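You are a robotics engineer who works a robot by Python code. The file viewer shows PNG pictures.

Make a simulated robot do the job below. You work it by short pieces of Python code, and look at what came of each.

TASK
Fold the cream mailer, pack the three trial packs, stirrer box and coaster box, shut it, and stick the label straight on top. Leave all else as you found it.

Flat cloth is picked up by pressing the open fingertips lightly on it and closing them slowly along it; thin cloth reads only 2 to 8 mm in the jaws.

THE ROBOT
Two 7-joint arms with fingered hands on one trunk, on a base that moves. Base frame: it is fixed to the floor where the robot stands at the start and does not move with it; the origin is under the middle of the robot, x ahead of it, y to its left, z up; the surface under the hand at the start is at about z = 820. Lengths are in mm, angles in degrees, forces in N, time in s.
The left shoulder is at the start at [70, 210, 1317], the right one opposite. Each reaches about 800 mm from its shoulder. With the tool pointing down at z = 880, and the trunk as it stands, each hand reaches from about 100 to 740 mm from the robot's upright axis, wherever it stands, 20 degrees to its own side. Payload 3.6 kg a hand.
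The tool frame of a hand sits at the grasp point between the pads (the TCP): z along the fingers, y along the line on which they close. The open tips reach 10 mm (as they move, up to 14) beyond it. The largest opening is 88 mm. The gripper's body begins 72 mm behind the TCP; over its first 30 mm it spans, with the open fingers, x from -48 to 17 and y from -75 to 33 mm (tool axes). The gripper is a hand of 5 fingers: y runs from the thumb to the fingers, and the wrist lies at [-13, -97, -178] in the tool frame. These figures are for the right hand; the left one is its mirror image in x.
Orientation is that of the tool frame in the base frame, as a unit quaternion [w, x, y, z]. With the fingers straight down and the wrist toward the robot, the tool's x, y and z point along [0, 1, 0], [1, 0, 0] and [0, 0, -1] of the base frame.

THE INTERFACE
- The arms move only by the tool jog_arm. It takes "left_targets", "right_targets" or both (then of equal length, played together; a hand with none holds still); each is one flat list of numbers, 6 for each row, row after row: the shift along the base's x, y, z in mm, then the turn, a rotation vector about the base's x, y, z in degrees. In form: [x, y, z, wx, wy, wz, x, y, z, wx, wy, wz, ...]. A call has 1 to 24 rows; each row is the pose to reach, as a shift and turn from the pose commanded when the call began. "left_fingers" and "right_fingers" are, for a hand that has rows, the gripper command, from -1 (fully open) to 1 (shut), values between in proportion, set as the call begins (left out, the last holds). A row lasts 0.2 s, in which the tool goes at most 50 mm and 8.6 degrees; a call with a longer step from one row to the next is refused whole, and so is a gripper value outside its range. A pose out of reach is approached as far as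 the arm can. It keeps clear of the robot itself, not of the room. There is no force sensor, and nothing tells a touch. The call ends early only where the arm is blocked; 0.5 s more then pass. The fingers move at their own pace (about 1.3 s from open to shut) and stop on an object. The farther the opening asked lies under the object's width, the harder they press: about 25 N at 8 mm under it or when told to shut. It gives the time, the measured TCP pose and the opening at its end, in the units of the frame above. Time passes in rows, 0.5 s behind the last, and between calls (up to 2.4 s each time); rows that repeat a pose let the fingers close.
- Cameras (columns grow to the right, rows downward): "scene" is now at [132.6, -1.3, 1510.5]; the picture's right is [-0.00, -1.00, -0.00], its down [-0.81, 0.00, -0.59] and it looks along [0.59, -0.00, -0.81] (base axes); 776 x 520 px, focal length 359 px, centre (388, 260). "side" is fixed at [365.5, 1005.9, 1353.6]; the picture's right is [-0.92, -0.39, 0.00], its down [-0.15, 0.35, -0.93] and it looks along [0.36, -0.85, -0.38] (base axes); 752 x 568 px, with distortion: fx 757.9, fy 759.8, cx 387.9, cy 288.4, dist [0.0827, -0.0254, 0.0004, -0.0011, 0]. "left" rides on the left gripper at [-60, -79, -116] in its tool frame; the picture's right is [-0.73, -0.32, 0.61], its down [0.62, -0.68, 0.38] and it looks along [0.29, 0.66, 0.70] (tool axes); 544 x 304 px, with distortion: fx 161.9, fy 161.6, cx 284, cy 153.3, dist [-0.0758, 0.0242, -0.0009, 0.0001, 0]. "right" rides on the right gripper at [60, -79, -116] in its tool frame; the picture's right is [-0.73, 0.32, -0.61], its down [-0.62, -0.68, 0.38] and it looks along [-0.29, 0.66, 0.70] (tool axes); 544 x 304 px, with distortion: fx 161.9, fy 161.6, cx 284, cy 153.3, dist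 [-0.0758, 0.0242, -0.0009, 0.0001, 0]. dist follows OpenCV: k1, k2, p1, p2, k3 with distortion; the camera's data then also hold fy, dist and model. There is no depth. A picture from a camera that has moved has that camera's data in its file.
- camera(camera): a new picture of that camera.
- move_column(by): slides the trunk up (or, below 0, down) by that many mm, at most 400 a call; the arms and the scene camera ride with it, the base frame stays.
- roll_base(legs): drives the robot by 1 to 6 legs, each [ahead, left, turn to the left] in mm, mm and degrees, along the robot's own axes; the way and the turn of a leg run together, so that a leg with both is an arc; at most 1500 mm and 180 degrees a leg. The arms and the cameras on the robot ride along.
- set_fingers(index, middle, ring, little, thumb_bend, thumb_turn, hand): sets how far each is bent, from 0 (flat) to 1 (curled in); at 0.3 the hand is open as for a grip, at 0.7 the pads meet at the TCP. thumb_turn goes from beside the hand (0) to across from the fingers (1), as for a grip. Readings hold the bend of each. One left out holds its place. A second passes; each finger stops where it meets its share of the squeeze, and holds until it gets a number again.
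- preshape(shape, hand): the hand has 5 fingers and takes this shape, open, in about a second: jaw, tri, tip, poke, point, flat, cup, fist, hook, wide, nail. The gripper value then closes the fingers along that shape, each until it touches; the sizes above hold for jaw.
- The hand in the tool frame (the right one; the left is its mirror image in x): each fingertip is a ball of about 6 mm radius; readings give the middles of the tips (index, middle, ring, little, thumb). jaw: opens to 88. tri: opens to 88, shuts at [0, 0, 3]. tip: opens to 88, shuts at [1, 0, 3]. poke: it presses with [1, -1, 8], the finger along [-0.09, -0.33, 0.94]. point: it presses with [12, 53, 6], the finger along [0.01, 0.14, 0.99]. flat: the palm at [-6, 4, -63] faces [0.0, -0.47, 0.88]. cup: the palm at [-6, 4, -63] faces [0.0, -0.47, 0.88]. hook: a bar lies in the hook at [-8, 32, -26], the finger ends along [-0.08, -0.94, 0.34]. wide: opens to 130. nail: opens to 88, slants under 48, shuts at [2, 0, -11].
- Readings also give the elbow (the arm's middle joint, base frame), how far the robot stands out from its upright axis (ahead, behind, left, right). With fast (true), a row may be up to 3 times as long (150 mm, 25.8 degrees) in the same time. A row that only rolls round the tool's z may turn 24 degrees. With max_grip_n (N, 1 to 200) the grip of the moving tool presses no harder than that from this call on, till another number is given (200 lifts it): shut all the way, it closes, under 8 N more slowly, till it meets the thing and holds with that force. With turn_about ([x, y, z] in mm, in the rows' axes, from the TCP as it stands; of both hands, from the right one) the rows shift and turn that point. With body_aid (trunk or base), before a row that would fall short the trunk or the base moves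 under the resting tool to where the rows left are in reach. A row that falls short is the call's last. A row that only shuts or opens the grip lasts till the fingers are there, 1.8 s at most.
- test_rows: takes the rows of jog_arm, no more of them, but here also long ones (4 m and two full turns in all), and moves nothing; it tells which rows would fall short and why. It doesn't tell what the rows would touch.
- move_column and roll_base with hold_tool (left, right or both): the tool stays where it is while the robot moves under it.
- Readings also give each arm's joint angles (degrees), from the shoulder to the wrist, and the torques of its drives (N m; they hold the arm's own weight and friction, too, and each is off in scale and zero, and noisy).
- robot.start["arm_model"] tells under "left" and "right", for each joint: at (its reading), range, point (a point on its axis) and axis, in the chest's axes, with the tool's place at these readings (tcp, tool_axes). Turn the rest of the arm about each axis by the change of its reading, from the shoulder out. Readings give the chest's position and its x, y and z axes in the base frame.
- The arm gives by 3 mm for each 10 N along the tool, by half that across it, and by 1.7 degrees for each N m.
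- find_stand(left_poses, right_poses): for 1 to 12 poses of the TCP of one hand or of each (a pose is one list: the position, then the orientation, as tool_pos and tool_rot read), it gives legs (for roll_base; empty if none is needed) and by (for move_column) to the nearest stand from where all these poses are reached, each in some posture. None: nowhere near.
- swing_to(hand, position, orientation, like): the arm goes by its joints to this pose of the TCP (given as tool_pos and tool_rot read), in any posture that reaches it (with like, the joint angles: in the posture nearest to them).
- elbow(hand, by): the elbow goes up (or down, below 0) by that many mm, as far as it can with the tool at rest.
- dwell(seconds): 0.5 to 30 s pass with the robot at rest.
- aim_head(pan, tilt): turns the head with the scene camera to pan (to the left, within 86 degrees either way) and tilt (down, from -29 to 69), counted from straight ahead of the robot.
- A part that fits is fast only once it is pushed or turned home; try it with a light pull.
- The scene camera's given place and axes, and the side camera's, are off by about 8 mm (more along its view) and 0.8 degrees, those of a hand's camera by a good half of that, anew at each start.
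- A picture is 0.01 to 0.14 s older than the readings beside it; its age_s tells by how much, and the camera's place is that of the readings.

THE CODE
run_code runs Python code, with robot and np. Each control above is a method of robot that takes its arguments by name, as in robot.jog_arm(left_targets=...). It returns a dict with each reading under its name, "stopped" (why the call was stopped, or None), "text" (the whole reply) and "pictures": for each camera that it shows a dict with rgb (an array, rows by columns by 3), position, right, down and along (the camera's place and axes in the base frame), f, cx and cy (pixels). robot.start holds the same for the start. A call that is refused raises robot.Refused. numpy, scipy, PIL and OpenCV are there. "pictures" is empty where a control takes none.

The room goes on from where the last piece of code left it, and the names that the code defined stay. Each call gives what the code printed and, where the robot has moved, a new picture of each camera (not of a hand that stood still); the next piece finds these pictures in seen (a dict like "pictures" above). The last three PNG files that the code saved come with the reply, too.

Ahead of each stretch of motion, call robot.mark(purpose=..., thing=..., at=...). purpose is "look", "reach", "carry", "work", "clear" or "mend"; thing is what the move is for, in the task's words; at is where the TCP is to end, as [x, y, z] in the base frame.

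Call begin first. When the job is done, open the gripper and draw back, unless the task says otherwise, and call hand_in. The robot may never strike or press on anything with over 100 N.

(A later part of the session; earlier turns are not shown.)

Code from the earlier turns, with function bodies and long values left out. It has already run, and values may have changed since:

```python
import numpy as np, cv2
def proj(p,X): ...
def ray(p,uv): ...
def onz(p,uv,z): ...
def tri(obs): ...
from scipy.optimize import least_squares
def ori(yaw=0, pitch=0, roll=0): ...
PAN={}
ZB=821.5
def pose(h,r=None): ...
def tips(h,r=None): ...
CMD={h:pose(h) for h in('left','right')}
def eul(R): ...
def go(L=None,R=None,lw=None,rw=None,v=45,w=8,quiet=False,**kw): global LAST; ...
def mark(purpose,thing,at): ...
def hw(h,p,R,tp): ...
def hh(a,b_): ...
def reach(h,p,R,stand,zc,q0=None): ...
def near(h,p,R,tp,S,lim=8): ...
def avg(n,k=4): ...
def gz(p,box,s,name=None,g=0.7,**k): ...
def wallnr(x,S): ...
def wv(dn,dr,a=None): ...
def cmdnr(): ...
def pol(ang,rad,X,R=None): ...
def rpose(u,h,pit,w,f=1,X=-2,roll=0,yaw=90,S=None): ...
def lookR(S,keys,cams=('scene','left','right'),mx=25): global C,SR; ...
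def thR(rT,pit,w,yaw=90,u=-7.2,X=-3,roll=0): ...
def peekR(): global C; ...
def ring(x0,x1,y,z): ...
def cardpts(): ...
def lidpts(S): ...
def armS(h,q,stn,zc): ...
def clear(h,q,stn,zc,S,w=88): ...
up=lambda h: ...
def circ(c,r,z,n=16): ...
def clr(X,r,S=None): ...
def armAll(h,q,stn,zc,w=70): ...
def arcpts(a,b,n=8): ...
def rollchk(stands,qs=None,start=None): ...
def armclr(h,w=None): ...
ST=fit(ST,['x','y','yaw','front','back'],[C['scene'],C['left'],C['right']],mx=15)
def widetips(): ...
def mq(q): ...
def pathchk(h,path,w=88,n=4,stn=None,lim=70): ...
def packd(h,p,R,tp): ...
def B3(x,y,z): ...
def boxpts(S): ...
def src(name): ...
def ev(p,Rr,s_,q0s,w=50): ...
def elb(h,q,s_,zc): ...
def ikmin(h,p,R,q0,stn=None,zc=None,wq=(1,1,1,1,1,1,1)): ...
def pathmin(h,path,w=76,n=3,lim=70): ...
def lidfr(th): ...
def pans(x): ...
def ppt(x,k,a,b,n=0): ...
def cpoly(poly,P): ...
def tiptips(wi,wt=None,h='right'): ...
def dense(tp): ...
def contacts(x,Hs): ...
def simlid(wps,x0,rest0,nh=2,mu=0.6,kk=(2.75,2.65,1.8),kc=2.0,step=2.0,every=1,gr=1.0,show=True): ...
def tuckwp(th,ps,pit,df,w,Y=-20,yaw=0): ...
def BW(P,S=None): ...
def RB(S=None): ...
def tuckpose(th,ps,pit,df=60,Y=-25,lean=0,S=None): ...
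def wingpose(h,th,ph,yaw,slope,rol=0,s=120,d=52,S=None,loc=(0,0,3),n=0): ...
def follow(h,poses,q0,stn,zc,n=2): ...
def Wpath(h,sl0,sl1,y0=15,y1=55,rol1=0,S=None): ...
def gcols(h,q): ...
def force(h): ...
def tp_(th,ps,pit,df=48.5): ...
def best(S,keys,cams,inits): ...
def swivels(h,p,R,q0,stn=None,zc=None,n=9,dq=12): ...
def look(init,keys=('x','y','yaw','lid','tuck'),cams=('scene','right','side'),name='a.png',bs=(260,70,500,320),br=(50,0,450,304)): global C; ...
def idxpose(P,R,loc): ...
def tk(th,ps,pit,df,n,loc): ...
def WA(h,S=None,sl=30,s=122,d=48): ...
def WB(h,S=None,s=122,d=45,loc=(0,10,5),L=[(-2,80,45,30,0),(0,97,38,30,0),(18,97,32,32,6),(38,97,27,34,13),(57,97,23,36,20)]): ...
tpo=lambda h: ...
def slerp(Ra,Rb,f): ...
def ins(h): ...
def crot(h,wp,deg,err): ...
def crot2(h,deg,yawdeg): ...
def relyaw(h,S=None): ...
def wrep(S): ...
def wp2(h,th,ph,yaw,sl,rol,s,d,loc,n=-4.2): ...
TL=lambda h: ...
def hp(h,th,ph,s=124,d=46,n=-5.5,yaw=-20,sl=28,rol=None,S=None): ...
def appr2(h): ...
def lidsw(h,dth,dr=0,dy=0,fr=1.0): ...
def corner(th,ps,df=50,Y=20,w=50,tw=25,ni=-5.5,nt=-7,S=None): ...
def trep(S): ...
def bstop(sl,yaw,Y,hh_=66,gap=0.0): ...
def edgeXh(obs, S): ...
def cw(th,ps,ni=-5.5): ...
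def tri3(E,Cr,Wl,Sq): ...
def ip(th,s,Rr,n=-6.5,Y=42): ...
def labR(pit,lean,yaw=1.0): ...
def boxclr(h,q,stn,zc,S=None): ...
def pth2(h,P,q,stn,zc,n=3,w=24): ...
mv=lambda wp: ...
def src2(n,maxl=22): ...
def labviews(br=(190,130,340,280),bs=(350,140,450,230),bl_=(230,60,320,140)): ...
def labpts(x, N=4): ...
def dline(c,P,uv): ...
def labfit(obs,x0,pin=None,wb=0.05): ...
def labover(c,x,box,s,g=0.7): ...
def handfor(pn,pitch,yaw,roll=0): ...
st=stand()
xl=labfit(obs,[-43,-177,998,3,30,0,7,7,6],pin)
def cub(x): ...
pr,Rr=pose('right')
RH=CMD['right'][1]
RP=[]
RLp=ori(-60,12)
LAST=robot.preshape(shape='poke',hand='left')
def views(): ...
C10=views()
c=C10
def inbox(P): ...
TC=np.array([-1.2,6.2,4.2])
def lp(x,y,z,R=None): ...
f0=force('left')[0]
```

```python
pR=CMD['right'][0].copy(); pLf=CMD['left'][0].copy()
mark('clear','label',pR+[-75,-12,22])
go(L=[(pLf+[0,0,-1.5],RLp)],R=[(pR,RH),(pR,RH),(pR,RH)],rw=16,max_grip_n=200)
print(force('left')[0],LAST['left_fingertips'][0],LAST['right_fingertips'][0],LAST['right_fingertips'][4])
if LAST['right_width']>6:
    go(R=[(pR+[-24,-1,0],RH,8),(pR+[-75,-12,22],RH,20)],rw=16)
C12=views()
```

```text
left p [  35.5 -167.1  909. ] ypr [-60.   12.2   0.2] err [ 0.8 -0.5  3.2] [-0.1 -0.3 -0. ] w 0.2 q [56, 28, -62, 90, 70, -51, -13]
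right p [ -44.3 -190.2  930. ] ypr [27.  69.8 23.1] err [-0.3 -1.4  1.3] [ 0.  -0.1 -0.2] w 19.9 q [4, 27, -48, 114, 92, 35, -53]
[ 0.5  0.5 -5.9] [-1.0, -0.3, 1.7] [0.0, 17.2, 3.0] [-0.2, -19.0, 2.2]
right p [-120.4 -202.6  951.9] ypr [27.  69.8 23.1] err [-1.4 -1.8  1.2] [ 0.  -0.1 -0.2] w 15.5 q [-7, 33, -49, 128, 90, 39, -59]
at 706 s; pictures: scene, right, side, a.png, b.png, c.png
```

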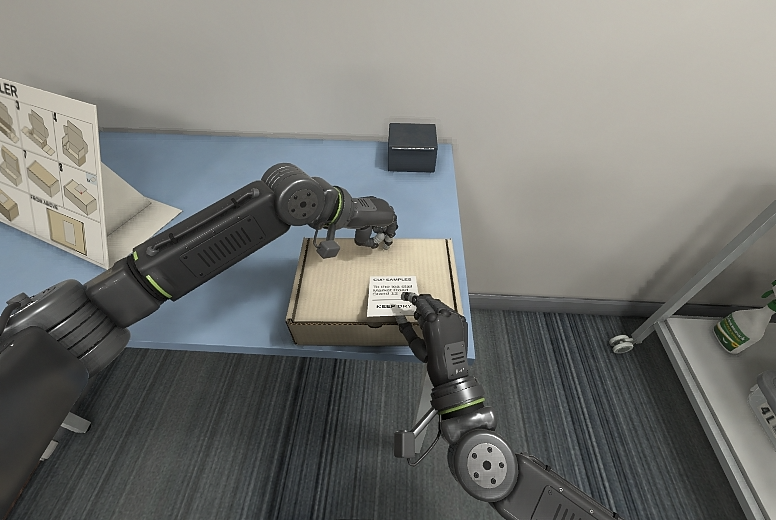

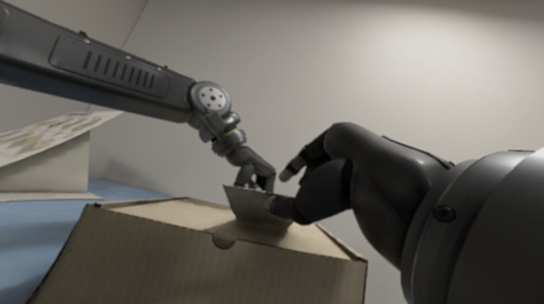

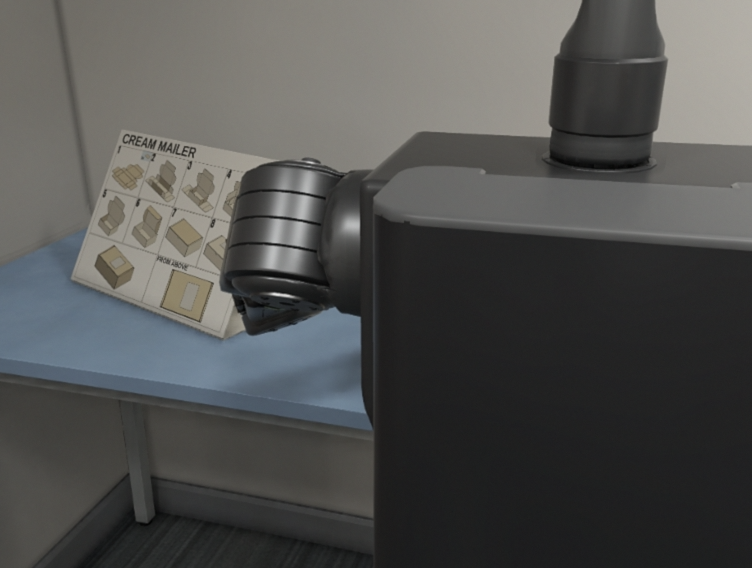

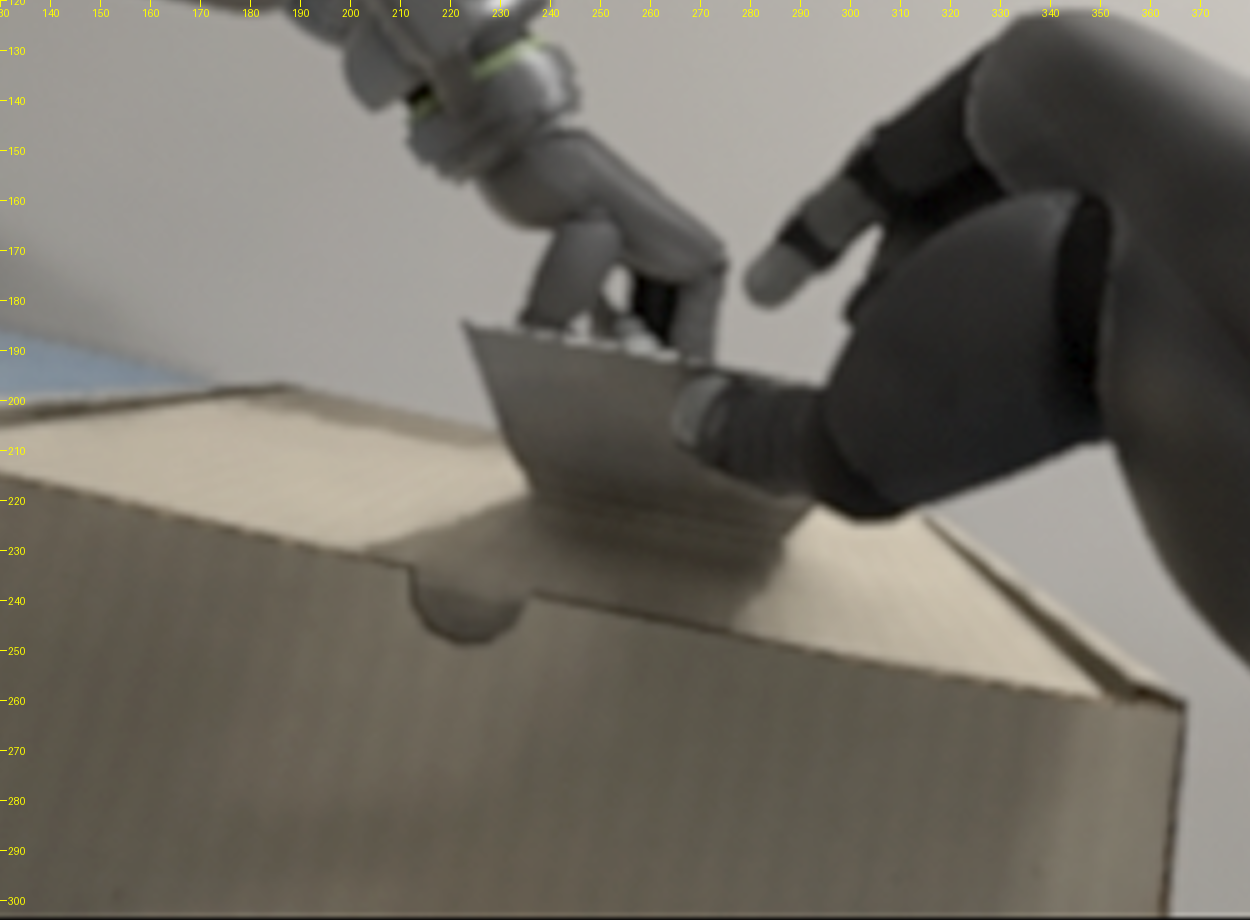

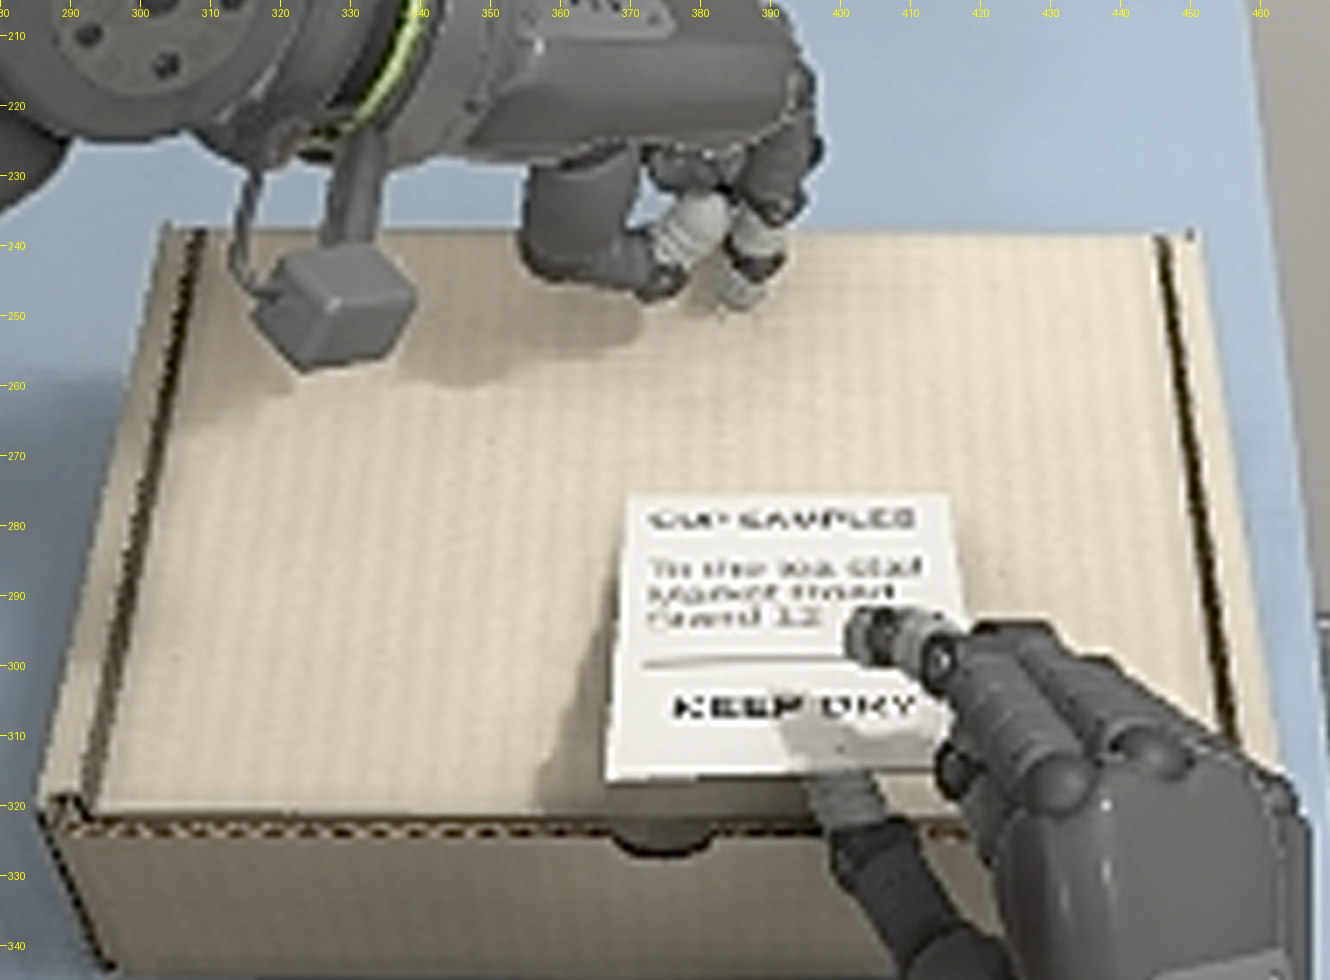

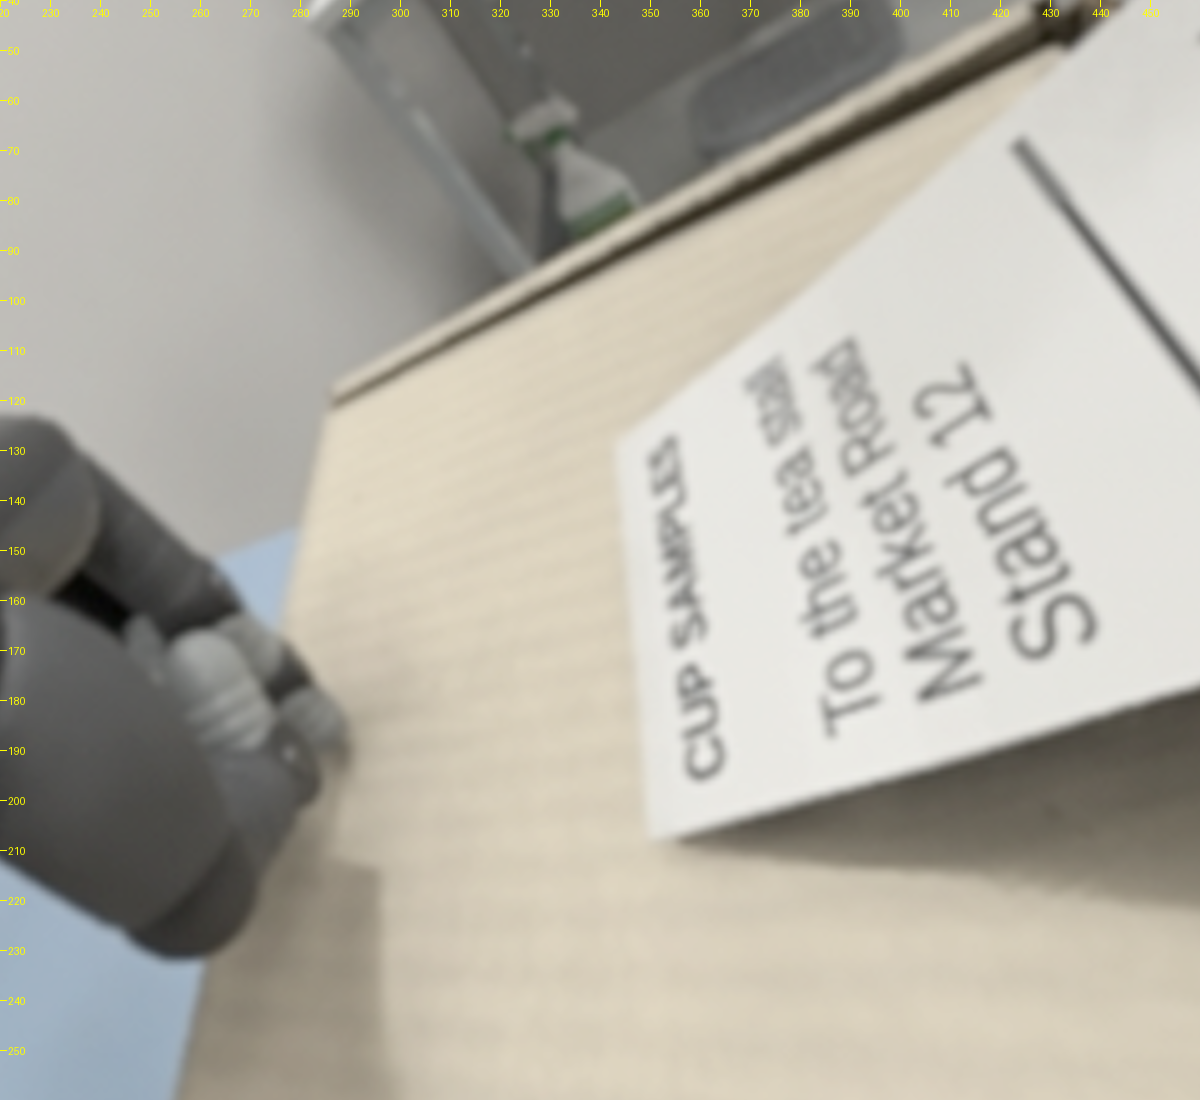

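```python
c={n:avg(n,8) for n in('scene','right','left')}; C12=c
gz(c['left'],(330,0,544,230),5,'a.png',tick=20)
gz(c['scene'],(360,270,440,335),16,'b.png',tick=5,g=1.6)
gz(c['right'],(210,150,330,250),10,'c.png',tick=10,g=0.5)
print(force('left'),force('right'),LAST['right_bend'],LAST['right_fingertips'])
```

```text
(array([-0.1,  0.9, -5.7]), array([ 1.48, -0.93, -0.58,  0.16, -0.25, -0.2 ,  0.09])) (array([-0.6, -0.1, -1.1]), array([-0.  , -0.03,  0.  ,  0.2 ,  0.2 ,  0.02, -0.09])) [0.61, 0.93, 0.95, 0.96, 0.62, 1.0] [[-0.1, 15.4, 5.1], [-6.9, -3.4, -40.3], [-21.4, -5.1, -47.0], [-29.6, -6.8, -52.1], [-0.6, -16.2, 2.5]]
at 706 s; pictures: a.png, b.png, c.png
```

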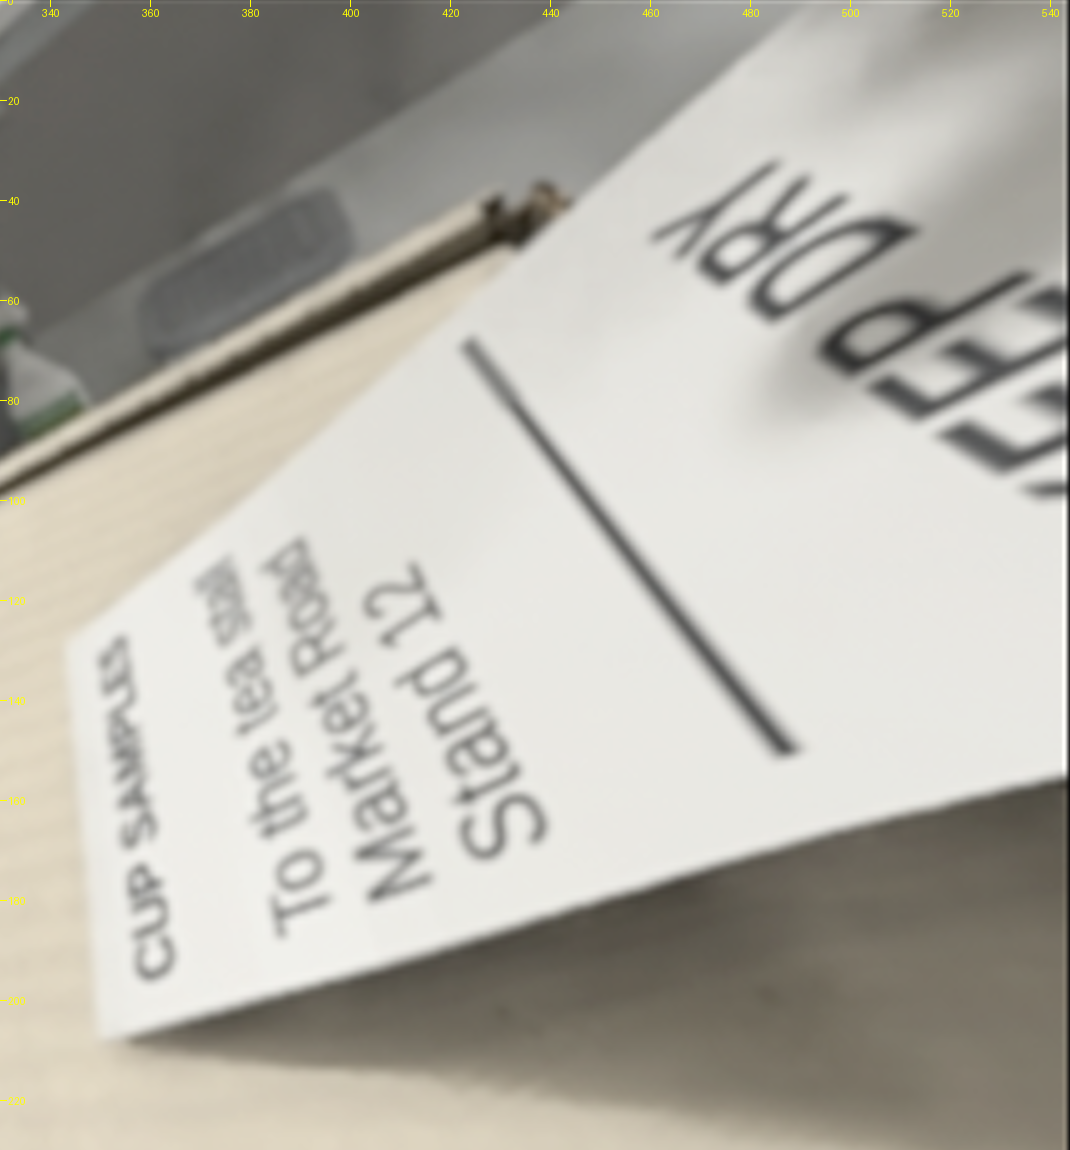

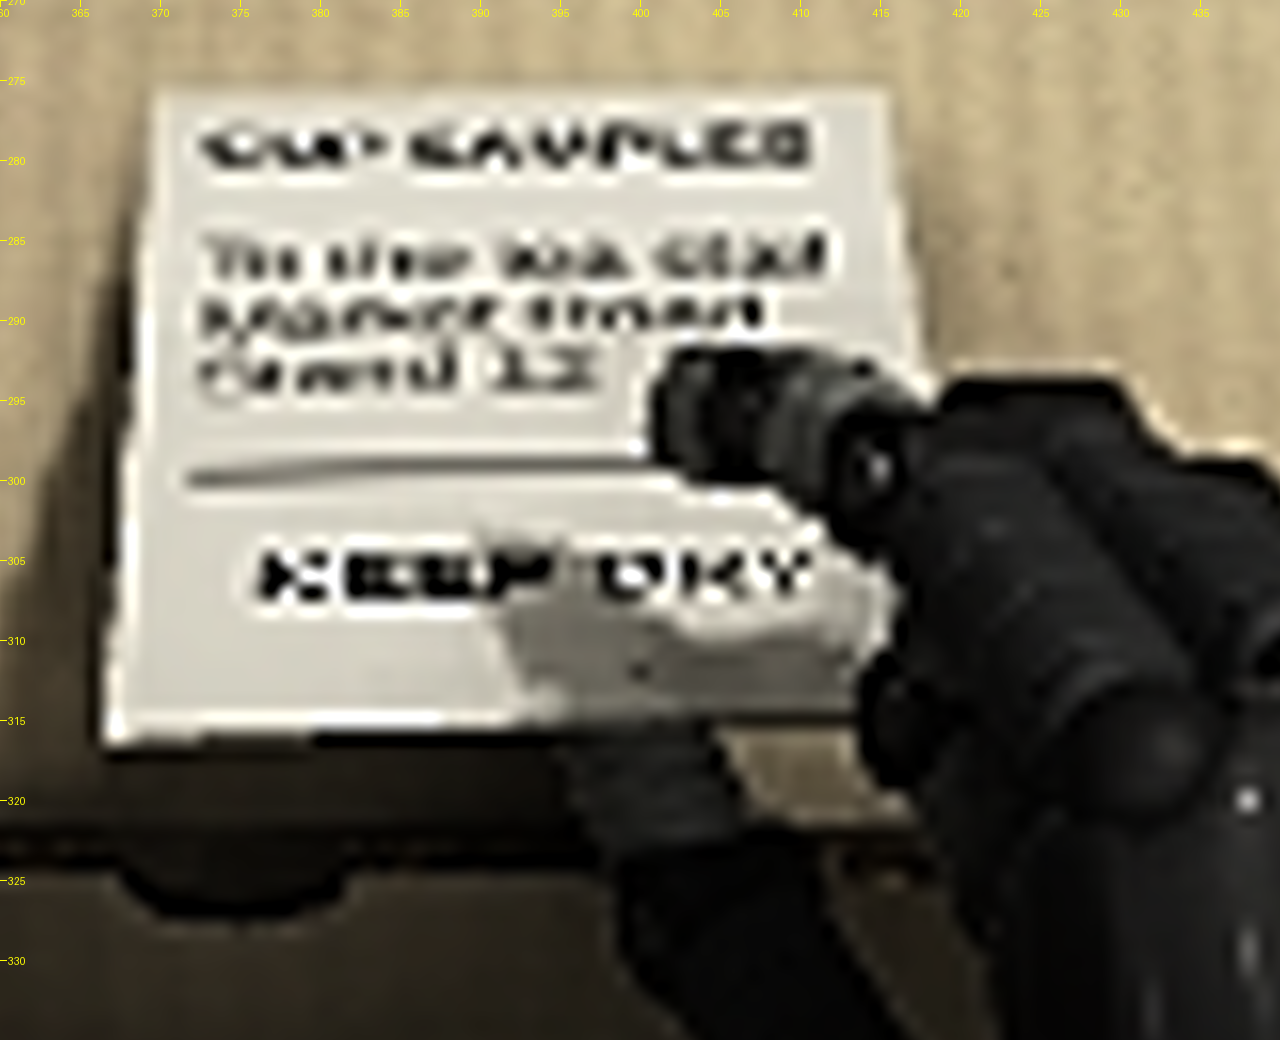

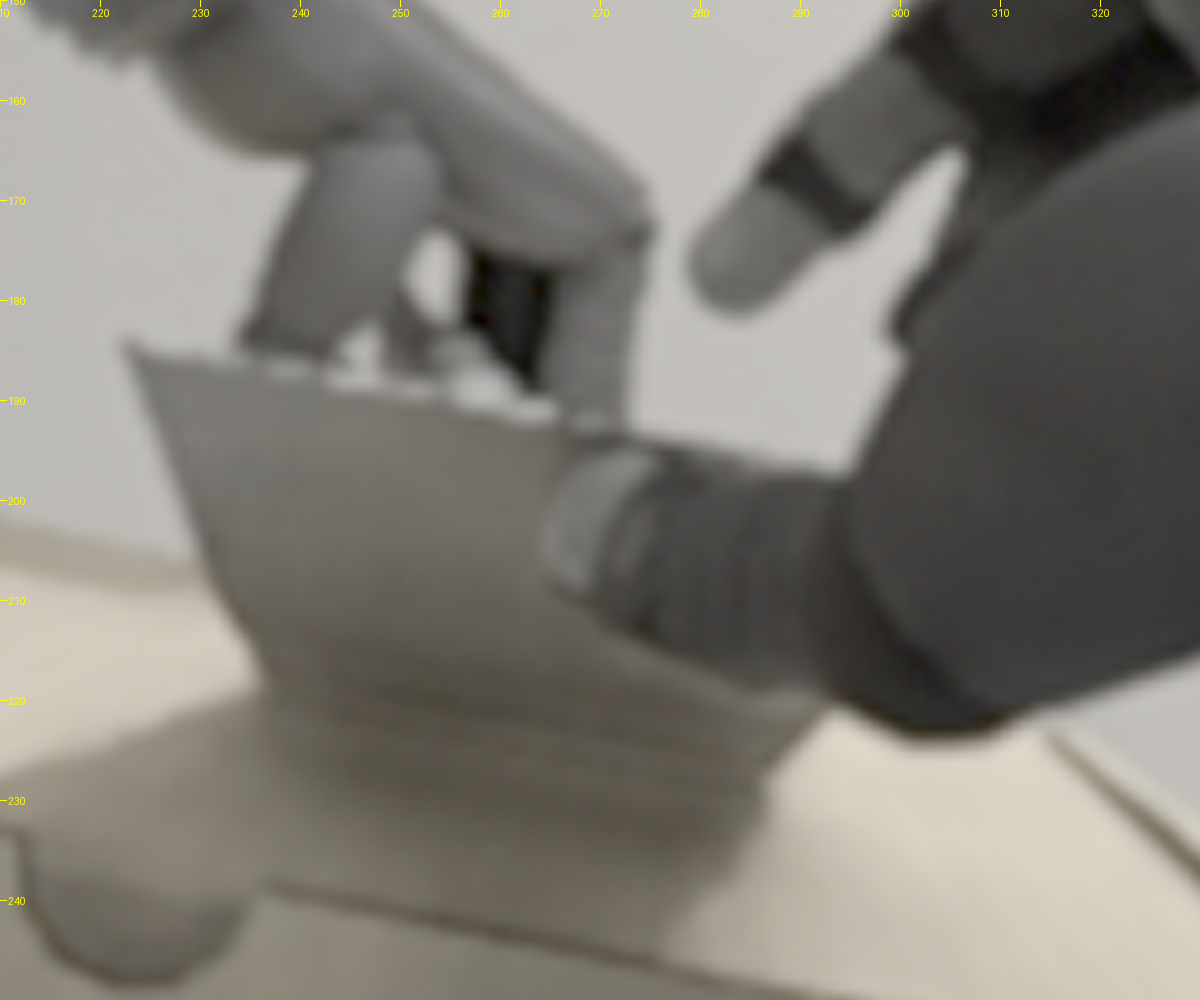

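```python
_lp=labpts
def labpts(x,N=3): return _lp(x,3)
c=C12
obs=[(c['right'],'NL',(222.3,184.3),1),(c['right'],'N',(250,189.5),1),(c['right'],'N',(272,193.3),1),(c['right'],'N',(288,196.5),1),(c['right'],'L',(230.5,207),1),(c['right'],'L',(236.5,218.5),1),
 (c['scene'],'NL',(366.4,316.6),1),(c['scene'],'N',(390,315.8),1),(c['scene'],'N',(412,314.8),1),(c['scene'],'FL',(369.6,275.6),1),(c['scene'],'FR',(415.4,275.6),1),(c['scene'],'R',(417.7,292),1),
 (c['left'],'FL',(349.5,208.3),.3),(c['left'],'FR',(342.5,128),.3),(c['left'],'L',(540,156),.2),(c['left'],'L',(450,179),.2),(c['left'],'R',(488,1),.2),(c['left'],'R',(420,64),.2)]
x12=labfit(obs,[-135,-188,940,3,25,0,-3,-3]); print(x12.round(1)); Lf,Rt,Rs=labpts(x12); print(Lf.round(1),Rt.round(1))
t=tips('right'); print('thumb in label',(Rs[0].T@(t[4]-x12[:3])).round(1),proj(c['right'],t[[0,4]]).round(1))
d=ray(c['scene'],(400,312))[0]; o=c['scene']['position']; n_=Rs[0][:,2]; P=o+d*np.dot(x12[:3]-o,n_)/np.dot(d,n_); print('dot',(Rs[0].T@(P-x12[:3])).round(1))
Rs0=labpts(xl[:8])[2]; print('before: thumb in label',(Rs0[0].T@(pr+Rr@[0.6,-4.7,1.8]-xl[:3])).round(1))
bo_=[('scene','BLt',(303.6,237)),('scene','BRt',(450.6,238)),('scene','FLt',(285.4,320)),('scene','FLb',(295.3,343.5)),('right','BLt',(185,196.3)),('right','FRt',(367,261)),('left','BRt',(286.3,117.5))]
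s=least_squares(lambda x:np.concatenate([proj(c[n],cub([*x,86.1,132.8,902.5])[k][None])[0]-uv for n,k,uv in bo_]),[-25,-154,3]); print(s.x.round(1),s.fun.round(1))
print(inbox(tips('left')[0]))
```

```text
cost 5.66 [-0.2  0.1 -0.  -0.1  0.3  1.1  0.7  0.6 -0.6  0.2 -0.4  0.5  0.4  0.6 -0.4 -0.9  0.7  1.2  0.3  0.6  1.   1.3  0.9 -0.4 -0.9  0.1 -0.1]
[-128.3 -189.7  945.1    3.1   19.6   -1.3    9.9   -8.5]
[[-130.6 -151.8  944.3]
 [ -94.9 -149.9  931.6]
 [ -61.9 -148.2  912.8]
 [ -26.4 -146.3  899.2]] [[-125.9 -227.6  945.9]
 [ -90.2 -225.7  933.1]
 [ -57.2 -224.1  914.4]
 [ -21.8 -222.2  900.8]]
thumb in label [ 4.6 -9.2 -7.3] [[284.  176.2]
 [274.3 203.9]]
dot [ 7.5 -7.7 -0. ]
before: thumb in label [12.6 -8.6 -4. ]
[ -28.  -156.2    2.2] [ 0.3 -0.   0.6  1.  -0.2  0.2  0.3  2.3  1.5 -0.3 -0.9 -3.   0.8 -0.2]
[ 40.4 -18.3  84.9]
at 706 s; pictures: none, as the robot has not moved
```

```python
print({k:np.ptp(np.array(v),axis=0).tolist() for k,v in PAN.items() if k in('lid','tuck','wingL','front','back')})
ST.update(x=-27.5,y=-155.0,yaw=2.4)
for n,pts in(('scene',[(303.6,237),(450.6,238),(285.4,320)]),): print(inbox(onz(c[n],pts,902.5)).tolist())
print(inbox(onz(c['scene'],[(293,321.3),(410,321.8)],897)).tolist())
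pr,Rr=pose('right'); Rlab=Rr.T@Rs[0]; plab=Rr.T@(x12[:3]-pr)
def LPz(h_,sp,pit):
    pn=BW([57-sp,-22,0]); pn[2]=900+h_; return handfor(pn,pit,ST['yaw'])
for a in[(74,100,26),(71.5,87,28),(53,100.8,28),(34,107.3,28),(19,109,30)]:
    p_,R_=LPz(*a); print(a,p_.round(1),eul(R_).round(),near('right',p_,R_,tiptips(18),ST,20),reach('right',p_,R_,st,1181,q0=LAST['right_joint angles']))
TC=np.array([-1.2,-0.8,1.9])
for x in(40,10,0,-5):
    p_,R_=lp(x,-22,78); print(x,hh(hw('left',p_,R_,LAST['left_fingertips']),hw('right',*LPz(19,109,30),LAST['right_fingertips'])))
print(CMD['right'][0],inbox(x12[:3]))
```

```text
{'front': [78, 260], 'back': [78, 260], 'lid': [168.0, 243.0], 'tuck': [72.0, 234.0], 'wingL': [158.0, 68.5]}
[[85.9, 131.9, 81.0], [87.6, -133.4, 81.0], [-85.9, 131.6, 81.0]]
[[-84.7, 121.6, 75.5], [-83.4, -54.9, 75.5]]
(74, 100, 26) [ -61.2 -191.9  979.7] [23. 64. 27.] [] (np.float64(17.163315938555073), [6, 29, -48, 127, 120, 41, -78])
(71.5, 87, 28) [ -48.  -191.4  976.9] [22. 62. 27.] [] (np.float64(18.576281855253043), [10, 30, -49, 125, 125, 43, -79])
(53, 100.8, 28) [ -61.8 -191.9  958.4] [22. 62. 27.] [] (np.float64(19.315328463110276), [4, 28, -48, 125, 118, 40, -76])
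(34, 107.3, 28) [ -68.3 -192.2  939.4] [22. 62. 27.] [] (np.float64(21.50749237547076), [1, 27, -46, 122, 112, 37, -72])
(19, 109, 30) [ -69.8 -192.3  924.1] [21. 60. 28.] ['front:thumb+10', 'lid:thumb-5', 'tuck:thumb+11'] (np.float64(22.786842782913084), [0, 27, -47, 121, 113, 37, -71])
40 thumb/index 52
10 thumb/index 26
0 thumb/index 18
-5 thumb/index 15
[-118.99 -200.85  950.71] [-102.1  -30.5  123.6]
at 706 s; pictures: none, as the robot has not moved
```

```python
RLp=ori(-72,12)
mark('mend','label',LPz(76,89,28)[0])
p_,R_=CMD['left']
go(L=[(p_+[0,3,14],R_,14),(*lp(42,50,120),22)],R=[(*LPz(66,140,24),10),(*LPz(80,110,27),12),(*LPz(78,89,28),10)],w=3)
C13=views()
```

```text
left p [  12.5 -102.2  950.2] ypr [-72.1  12.1   0.3] err [-1.1  1.1  0.7] [-0.  -0.3 -0.1] w 0.2 q [57, 38, -56, 93, 89, -60, -33]
right p [ -49.6 -191.6  986.1] ypr [22.3 61.9 27.3] err [ 0.5 -0.1  2.7] [ 0.  -0.1 -0.1] w 15.7 q [7, 28, -46, 128, 127, 42, -84]
at 709 s; pictures: scene, right, left, side, a.png, b.png, c.png
```

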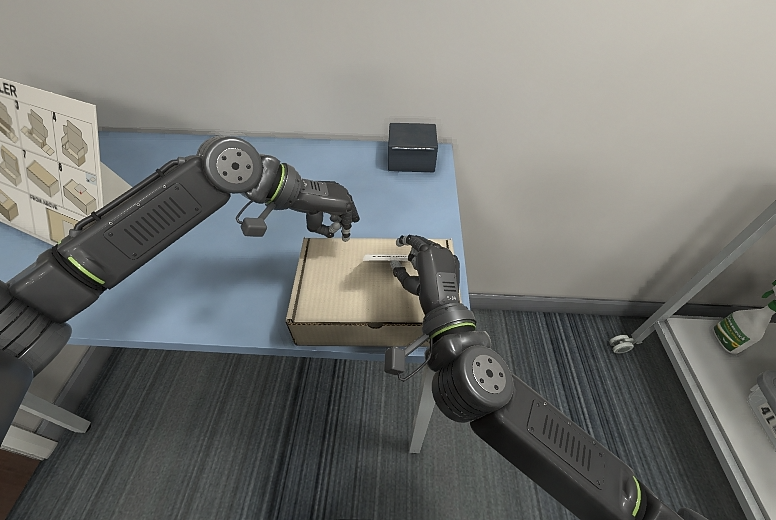

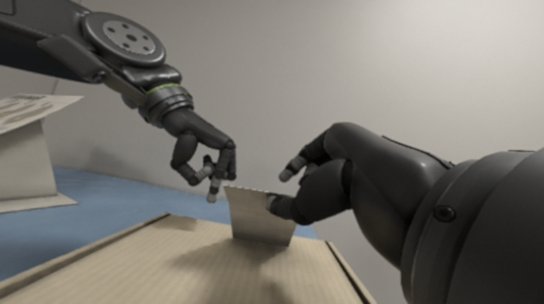

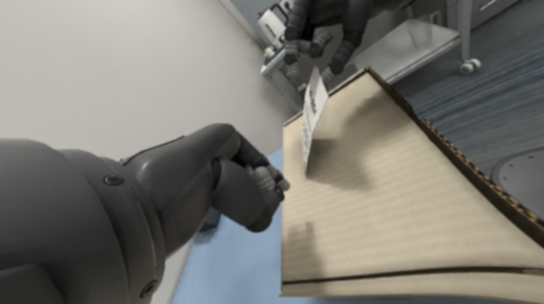

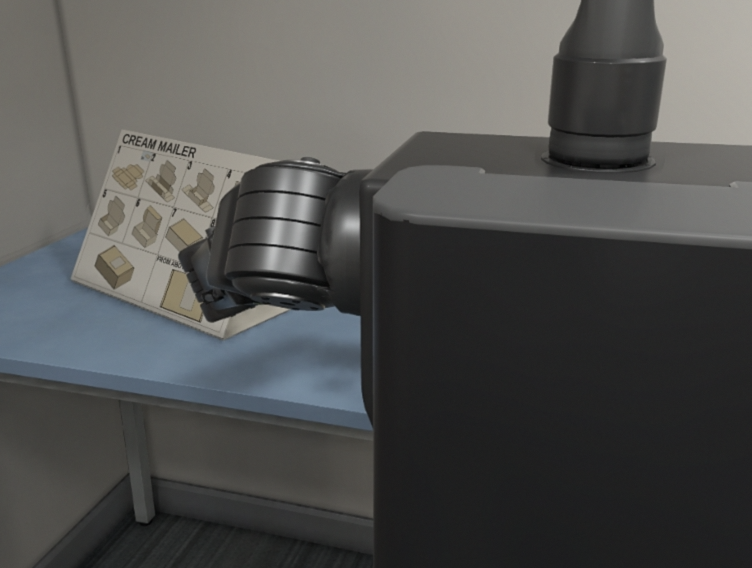

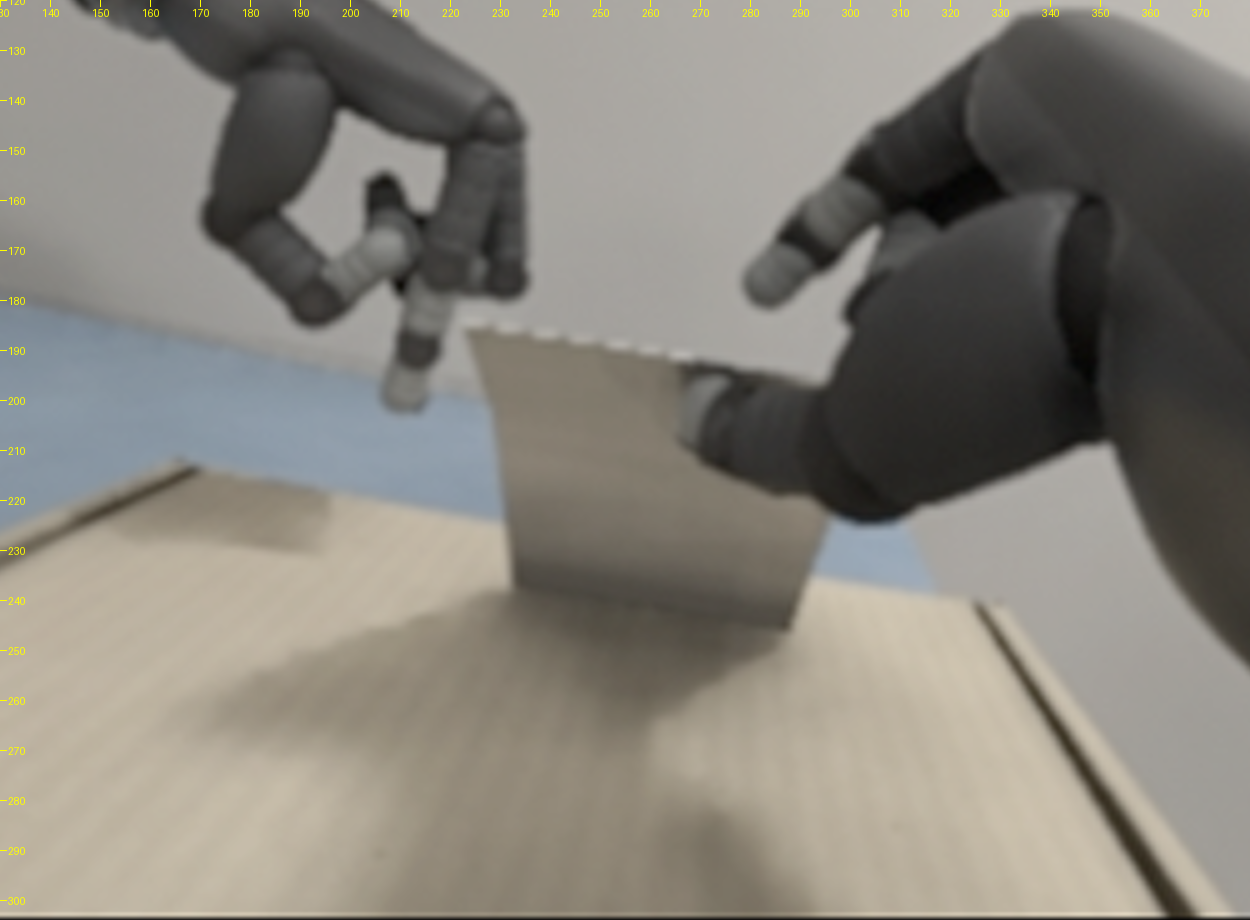

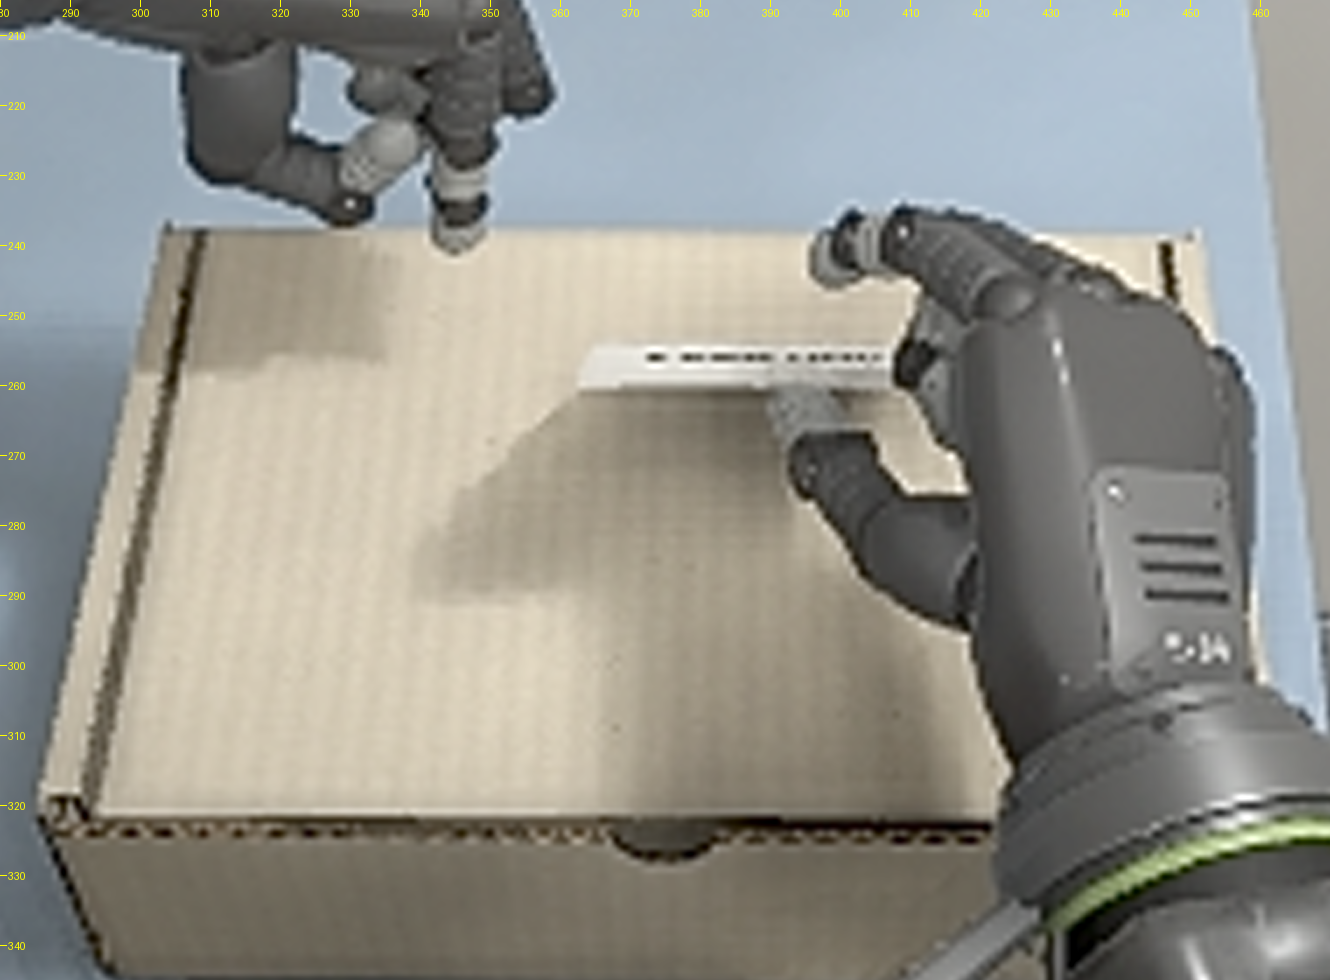

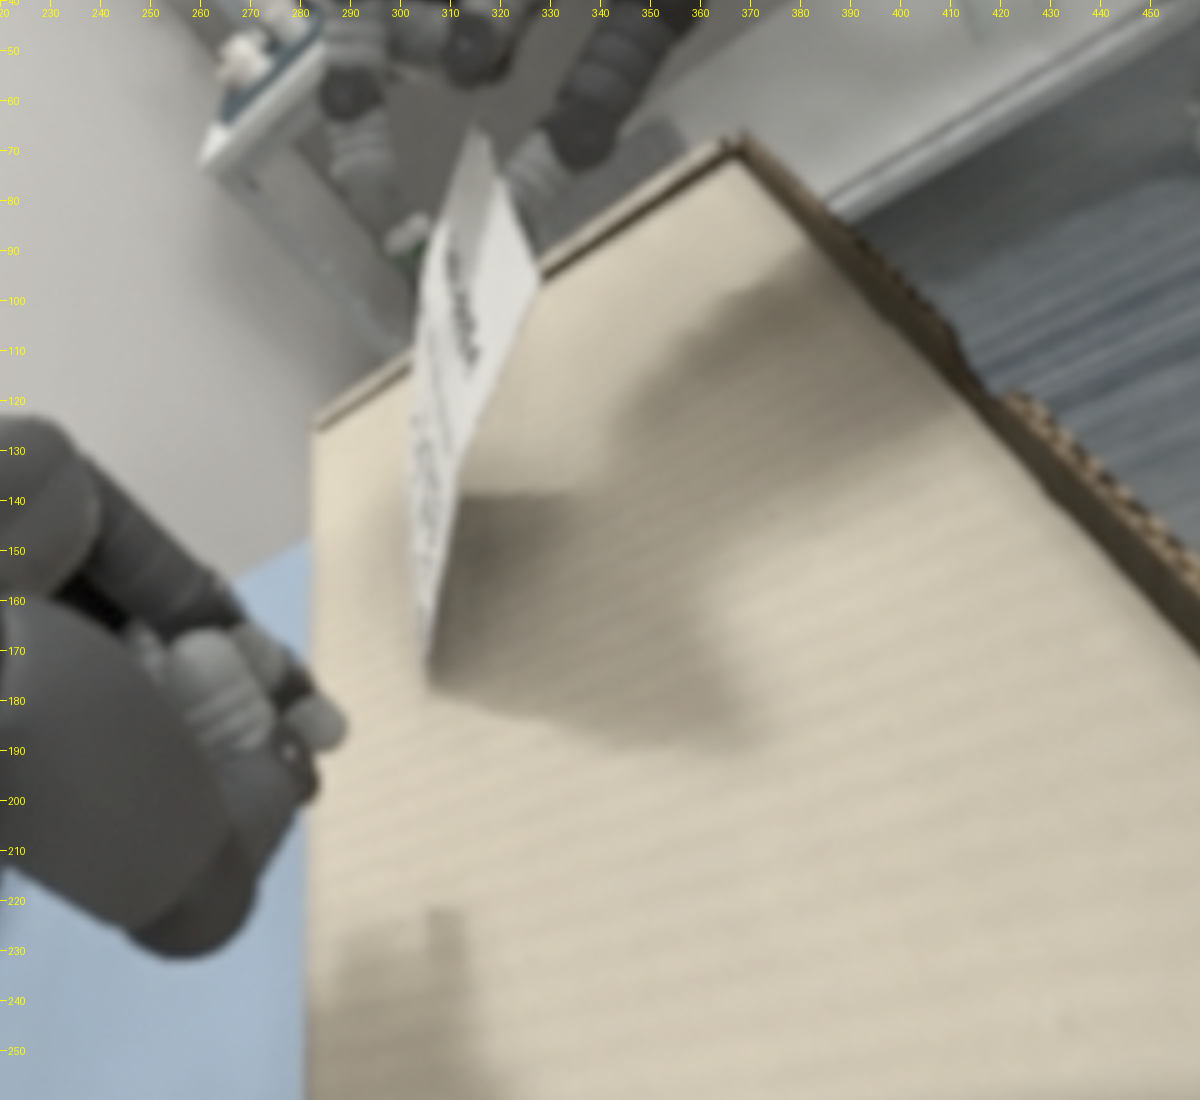

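```python
c=C13
obs=[(c['right'],'NL',(222.7,184.3),1),(c['right'],'N',(250,188.7),1),(c['right'],'N',(272,192.3),1),(c['right'],'N',(288,195.3),1),(c['right'],'L',(228.7,203),1),(c['right'],'L',(231.3,221),1),(c['right'],'FL',(232.7,237),1),(c['right'],'FR',(287.8,246),1),(c['right'],'R',(295.7,224),1),
 (c['scene'],'NL',(362.4,260.6),1),(c['scene'],'N',(390,260.5),1),(c['scene'],'N',(406,260.7),1),
 (c['left'],'NL',(328,96.5),.5),(c['left'],'NR',(315.5,63.5),.5),(c['left'],'FL',(305,174),.5),(c['left'],'L',(311.7,134),.5),(c['left'],'R',(303.3,98),.5)]
x13=labfit(obs,[-59,-180,980,2.4,28,0,13,5]); print(x13.round(1)); Lf,Rt,Rs=labpts(x13); print(inbox(Lf),inbox(Rt))
t=tips('right'); print('thumb in label',(Rs[0].T@(t[4]-x13[:3])).round(1))
print('left cam lid',inbox(onz(c['left'],[(283,124),(281,259),(367,66)],902.5)).tolist())
print('right cam lid',inbox(onz(c['right'],[(165,211.5),(330.5,241)],902.5)).tolist())
```

```text
cost 3.86 [-0.4 -0.  -0.3 -0.3  0.1 -0.1  0.3 -0.6  0.1  0.7 -0.   0.3  0.4 -0.6  0.2  0.2  0.4 -0.5 -0.1 -1.  -0.4  2.  -0.3  0.   0.2  0.1  0.2]
[ -60.3 -178.7  982.4    1.3   35.8   -1.     7.9   11.6]
[[-33.4  15.7 160.4]
 [ -2.6  15.1 138.1]
 [ 24.8  14.4 111.9]
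 [ 46.4  13.8  80.6]] [[-34.1 -60.3 161.4]
 [ -3.3 -60.9 139.2]
 [ 24.1 -61.5 112.9]
 [ 45.7 -62.2  81.7]]
thumb in label [ 8.5 -8.8 -6.7]
left cam lid [[83.4, -131.9, 81.0], [84.1, 99.7, 81.0], [-87.6, -131.1, 81.0]]
right cam lid [[87.8, 134.6, 81.0], [85.2, -134.0, 81.0]]
at 709 s; pictures: none, as the robot has not moved
```

```python
pr,Rr=pose('right'); Rlab=Rr.T@Rs[0]; plab=Rr.T@(x13[:3]-pr)
def LPz(h_,sp,pit):
    pn=BW([57-sp,-22,0]); pn[2]=899+h_; return handfor(pn,pit,ST['yaw']-0.3)
W_=[LPz(*a) for a in[(80,83,35.8),(70,90.5,35.8),(60,96.6,35.5),(45,102.7,35),(33,105.5,34),(23,107.8,33.5)]]
for p_,R_ in W_: print(p_.round(1),eul(R_).round(1),near('right',p_,R_,tiptips(18),ST,20))
mark('mend','label',W_[-1][0])
go(R=[(p_,R_,7) for p_,R_ in W_],w=2)
C14=views()
```

```text
[ -41.7 -190.9  982.5] [22.7 62.3 28. ] []
[ -49.2 -191.2  972.5] [22.7 62.3 28. ] []
[ -55.3 -191.5  962.6] [22.8 62.6 27.9] []
[ -61.5 -191.8  947.7] [23.1 63.1 27.7] []
[ -64.3 -191.9  935.8] [23.6 64.1 27.3] ['front:thumb+19', 'lid:thumb-17']
[ -66.7 -192.   925.9] [23.8 64.7 27.1] ['front:thumb+9', 'lid:thumb-7', 'tuck:thumb+11']
right p [ -65.6 -192.5  928.1] ypr [23.6 64.5 27.3] err [ 1.1 -0.5  2.2] [ 0.   0.2 -0.1] w 18.4 q [-2, 25, -44, 120, 101, 34, -63]
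at 712 s; pictures: scene, right, side, a.png, b.png, c.png
```

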